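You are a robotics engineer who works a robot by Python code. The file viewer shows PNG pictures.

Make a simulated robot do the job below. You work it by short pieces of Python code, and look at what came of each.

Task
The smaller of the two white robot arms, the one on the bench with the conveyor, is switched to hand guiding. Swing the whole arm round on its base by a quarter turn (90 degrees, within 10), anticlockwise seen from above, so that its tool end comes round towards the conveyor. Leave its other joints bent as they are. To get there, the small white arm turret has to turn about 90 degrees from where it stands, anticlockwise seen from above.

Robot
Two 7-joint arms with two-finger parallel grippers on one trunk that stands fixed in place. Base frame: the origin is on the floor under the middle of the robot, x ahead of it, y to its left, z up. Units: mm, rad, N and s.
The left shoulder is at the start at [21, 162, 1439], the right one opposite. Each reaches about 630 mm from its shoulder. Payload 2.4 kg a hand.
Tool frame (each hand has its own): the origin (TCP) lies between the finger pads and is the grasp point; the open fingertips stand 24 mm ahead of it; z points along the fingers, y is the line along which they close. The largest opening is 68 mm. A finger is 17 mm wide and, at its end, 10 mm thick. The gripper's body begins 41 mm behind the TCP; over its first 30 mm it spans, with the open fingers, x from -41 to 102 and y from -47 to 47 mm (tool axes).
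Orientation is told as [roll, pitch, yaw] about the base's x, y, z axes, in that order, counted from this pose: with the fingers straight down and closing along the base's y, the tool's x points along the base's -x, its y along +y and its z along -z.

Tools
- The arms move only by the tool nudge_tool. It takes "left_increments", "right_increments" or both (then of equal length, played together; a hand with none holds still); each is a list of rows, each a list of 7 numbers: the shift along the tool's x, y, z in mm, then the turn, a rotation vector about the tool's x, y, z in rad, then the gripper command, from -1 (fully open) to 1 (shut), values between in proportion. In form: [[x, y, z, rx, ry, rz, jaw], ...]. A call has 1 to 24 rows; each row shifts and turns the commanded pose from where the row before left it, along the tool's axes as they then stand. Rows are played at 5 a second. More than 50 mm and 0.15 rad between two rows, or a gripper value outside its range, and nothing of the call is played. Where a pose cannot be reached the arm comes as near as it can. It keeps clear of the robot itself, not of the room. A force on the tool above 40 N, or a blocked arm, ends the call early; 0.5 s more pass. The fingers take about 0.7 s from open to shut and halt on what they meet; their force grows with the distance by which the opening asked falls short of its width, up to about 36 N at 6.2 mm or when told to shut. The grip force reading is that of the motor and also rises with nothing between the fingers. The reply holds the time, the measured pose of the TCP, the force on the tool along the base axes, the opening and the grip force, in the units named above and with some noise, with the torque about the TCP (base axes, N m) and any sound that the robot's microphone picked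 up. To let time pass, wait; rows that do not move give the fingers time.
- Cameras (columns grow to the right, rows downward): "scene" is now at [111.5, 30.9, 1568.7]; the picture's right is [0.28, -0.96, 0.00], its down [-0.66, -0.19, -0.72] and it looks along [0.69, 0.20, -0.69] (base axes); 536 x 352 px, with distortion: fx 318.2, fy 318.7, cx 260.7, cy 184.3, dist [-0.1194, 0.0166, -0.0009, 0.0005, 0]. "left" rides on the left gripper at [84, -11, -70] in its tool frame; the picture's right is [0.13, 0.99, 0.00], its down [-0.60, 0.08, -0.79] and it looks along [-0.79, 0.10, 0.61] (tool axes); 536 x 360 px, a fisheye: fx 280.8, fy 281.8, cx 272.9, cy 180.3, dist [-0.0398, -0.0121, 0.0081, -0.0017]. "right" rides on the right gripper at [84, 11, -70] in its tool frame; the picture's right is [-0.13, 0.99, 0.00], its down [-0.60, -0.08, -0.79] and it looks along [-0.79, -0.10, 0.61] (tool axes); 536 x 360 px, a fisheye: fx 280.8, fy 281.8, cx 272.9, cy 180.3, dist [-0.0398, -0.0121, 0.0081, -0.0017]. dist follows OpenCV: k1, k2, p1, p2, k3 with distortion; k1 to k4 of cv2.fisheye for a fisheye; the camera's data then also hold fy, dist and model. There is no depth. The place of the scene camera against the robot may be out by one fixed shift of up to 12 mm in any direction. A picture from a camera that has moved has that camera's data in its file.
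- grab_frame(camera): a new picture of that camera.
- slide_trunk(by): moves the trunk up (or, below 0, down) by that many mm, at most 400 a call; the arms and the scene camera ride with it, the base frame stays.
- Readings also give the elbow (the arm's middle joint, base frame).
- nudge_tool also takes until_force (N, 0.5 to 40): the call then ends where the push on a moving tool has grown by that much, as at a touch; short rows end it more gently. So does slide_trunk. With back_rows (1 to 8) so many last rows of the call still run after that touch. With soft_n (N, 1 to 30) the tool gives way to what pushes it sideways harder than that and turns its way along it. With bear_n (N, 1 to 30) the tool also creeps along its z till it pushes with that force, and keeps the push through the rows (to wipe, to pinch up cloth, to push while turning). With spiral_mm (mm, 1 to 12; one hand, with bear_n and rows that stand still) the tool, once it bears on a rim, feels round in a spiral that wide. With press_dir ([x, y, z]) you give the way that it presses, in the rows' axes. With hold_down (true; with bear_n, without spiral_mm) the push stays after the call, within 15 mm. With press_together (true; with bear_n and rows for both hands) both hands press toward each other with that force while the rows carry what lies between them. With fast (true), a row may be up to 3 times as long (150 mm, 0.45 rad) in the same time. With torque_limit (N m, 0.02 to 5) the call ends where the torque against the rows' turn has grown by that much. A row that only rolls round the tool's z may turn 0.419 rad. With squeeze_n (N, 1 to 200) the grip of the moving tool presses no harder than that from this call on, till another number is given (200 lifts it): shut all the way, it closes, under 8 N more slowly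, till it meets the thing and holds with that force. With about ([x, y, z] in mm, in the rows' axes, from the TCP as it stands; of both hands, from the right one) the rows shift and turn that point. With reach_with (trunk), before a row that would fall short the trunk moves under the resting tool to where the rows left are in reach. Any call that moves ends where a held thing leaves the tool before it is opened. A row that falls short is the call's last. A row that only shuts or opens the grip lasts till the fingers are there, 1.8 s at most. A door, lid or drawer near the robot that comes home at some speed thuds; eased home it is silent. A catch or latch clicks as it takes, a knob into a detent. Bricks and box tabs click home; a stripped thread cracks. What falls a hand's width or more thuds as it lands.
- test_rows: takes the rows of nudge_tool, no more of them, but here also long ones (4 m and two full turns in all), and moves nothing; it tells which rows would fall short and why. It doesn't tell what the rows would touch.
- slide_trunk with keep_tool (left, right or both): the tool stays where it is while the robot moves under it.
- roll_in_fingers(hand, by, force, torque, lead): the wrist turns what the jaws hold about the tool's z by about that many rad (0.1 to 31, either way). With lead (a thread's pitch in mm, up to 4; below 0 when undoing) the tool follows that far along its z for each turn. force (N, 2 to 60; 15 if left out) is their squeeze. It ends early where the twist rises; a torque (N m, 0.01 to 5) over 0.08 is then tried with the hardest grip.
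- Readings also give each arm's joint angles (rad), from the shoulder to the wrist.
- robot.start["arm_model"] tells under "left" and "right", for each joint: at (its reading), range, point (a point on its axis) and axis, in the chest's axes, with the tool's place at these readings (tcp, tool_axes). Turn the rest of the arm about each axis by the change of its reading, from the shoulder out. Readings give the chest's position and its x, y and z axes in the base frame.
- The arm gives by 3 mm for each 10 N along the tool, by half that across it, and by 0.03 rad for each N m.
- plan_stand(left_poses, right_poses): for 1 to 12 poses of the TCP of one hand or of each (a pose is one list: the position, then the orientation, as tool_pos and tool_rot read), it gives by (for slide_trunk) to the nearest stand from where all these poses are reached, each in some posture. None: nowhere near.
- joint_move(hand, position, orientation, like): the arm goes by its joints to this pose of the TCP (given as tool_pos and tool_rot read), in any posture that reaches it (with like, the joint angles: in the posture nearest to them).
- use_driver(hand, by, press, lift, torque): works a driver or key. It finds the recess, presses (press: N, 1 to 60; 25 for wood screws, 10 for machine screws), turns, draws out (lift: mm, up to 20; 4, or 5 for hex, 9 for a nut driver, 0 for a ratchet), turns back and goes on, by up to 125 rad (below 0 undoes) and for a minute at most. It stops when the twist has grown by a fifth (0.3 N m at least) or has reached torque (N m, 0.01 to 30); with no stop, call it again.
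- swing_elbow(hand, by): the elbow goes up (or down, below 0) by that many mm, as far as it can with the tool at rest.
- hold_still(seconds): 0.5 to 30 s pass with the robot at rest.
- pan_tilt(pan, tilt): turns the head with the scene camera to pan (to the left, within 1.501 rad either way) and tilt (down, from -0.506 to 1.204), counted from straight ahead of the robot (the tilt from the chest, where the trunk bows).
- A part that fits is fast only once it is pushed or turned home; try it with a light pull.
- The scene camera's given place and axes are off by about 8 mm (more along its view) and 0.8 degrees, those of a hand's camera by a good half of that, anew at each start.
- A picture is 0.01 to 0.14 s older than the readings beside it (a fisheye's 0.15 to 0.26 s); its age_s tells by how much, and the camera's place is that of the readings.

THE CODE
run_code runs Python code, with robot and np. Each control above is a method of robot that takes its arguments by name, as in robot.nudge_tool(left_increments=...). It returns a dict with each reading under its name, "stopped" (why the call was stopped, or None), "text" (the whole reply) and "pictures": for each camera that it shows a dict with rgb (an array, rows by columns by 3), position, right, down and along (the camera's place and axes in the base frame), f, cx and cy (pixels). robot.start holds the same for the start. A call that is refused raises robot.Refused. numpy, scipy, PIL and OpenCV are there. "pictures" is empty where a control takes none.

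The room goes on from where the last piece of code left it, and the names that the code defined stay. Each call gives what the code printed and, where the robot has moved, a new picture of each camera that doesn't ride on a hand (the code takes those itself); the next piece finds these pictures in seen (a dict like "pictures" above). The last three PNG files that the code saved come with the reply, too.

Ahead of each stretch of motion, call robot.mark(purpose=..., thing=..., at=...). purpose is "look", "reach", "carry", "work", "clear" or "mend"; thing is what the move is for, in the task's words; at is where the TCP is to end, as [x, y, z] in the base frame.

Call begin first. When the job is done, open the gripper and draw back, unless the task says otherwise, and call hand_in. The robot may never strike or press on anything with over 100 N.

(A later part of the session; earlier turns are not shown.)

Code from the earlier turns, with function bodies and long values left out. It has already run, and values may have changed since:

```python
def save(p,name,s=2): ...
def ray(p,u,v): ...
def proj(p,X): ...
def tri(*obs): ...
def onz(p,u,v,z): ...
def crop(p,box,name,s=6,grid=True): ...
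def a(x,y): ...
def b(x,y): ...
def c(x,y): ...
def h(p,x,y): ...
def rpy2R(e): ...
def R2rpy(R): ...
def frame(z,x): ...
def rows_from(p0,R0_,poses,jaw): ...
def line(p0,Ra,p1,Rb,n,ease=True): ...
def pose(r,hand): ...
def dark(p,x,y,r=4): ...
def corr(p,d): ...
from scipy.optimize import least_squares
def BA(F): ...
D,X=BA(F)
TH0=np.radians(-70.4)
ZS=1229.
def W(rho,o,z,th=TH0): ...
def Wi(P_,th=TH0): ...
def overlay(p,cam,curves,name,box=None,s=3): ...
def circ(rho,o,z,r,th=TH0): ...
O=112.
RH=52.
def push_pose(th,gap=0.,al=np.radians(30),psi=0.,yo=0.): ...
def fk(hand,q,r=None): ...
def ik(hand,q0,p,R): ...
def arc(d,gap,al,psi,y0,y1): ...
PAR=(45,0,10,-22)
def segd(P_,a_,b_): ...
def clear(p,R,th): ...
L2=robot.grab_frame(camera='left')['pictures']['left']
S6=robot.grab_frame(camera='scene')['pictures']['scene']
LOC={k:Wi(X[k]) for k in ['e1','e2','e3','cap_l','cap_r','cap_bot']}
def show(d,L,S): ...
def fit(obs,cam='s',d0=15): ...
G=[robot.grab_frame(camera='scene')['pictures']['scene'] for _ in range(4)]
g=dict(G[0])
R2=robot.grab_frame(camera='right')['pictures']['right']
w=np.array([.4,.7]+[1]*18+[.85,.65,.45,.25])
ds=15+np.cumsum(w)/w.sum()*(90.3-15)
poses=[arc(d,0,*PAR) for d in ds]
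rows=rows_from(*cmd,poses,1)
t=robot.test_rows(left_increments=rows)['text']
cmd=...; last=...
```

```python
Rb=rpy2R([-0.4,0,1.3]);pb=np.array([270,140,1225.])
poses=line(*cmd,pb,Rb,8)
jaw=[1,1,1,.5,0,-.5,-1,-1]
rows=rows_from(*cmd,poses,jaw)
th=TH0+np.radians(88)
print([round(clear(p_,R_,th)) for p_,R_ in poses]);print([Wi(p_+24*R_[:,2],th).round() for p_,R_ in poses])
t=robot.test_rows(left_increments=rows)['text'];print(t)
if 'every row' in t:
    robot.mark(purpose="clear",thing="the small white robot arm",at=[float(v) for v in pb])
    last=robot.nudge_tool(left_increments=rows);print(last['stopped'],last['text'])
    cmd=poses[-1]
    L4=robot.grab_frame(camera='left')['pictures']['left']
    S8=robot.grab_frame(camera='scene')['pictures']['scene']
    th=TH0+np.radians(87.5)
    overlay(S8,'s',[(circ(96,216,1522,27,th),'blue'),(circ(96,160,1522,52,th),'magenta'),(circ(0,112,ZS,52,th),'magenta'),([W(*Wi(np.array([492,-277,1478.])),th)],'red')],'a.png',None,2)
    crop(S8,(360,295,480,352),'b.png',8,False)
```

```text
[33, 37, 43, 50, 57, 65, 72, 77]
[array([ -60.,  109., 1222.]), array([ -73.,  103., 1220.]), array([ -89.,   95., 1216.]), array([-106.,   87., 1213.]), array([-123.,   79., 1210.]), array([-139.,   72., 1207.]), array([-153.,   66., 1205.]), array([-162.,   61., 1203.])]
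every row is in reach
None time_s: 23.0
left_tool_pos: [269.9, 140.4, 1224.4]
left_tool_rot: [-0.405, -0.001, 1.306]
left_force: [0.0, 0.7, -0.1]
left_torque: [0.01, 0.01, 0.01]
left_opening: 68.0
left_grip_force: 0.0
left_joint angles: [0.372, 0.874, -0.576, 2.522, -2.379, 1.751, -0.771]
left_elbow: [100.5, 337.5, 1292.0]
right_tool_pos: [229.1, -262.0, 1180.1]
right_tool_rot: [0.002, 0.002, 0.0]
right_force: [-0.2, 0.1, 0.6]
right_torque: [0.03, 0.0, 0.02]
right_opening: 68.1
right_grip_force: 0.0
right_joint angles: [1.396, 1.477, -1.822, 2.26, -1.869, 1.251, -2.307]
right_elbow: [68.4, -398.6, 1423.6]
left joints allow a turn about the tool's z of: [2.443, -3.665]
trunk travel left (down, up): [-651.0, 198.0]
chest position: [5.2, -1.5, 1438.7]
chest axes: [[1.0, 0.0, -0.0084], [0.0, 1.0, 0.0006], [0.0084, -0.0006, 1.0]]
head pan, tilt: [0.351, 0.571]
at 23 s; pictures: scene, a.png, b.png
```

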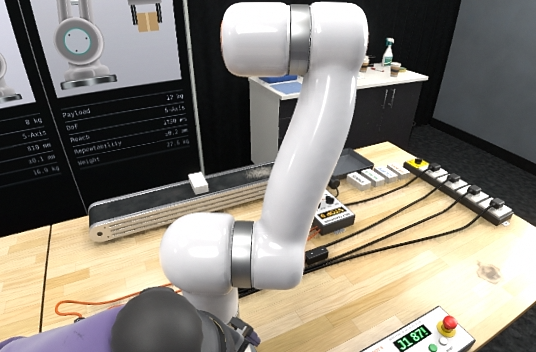

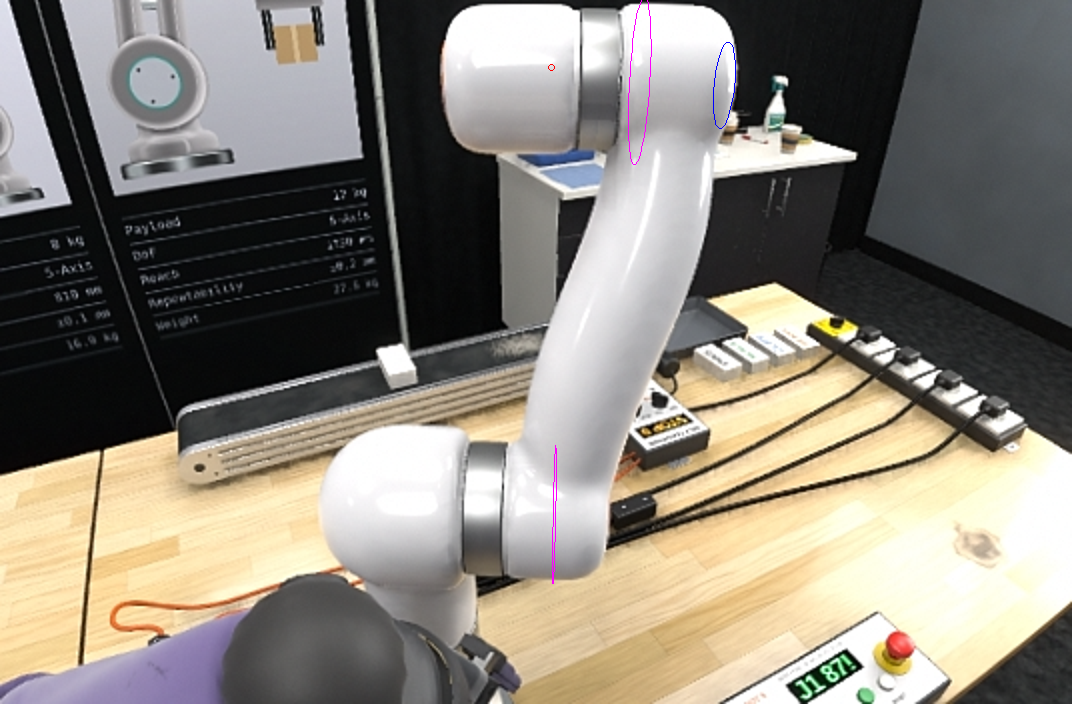

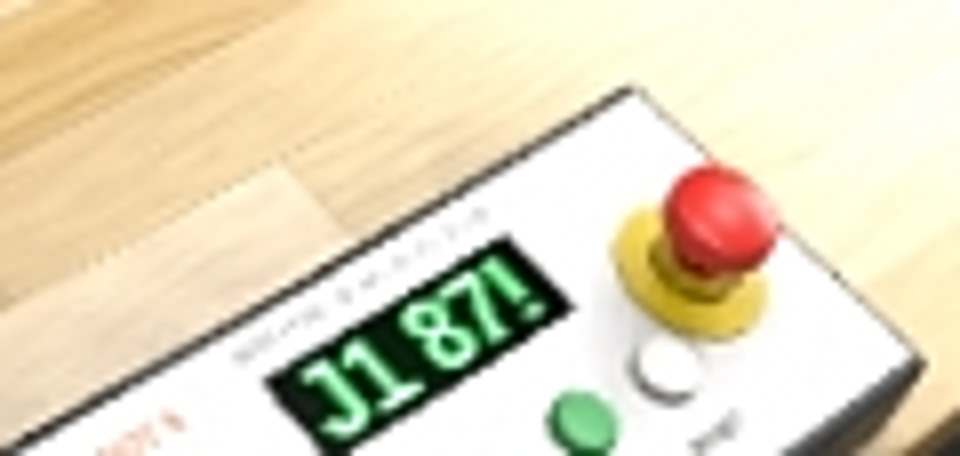

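Request:
hand_in()

```text
Handed in.
```

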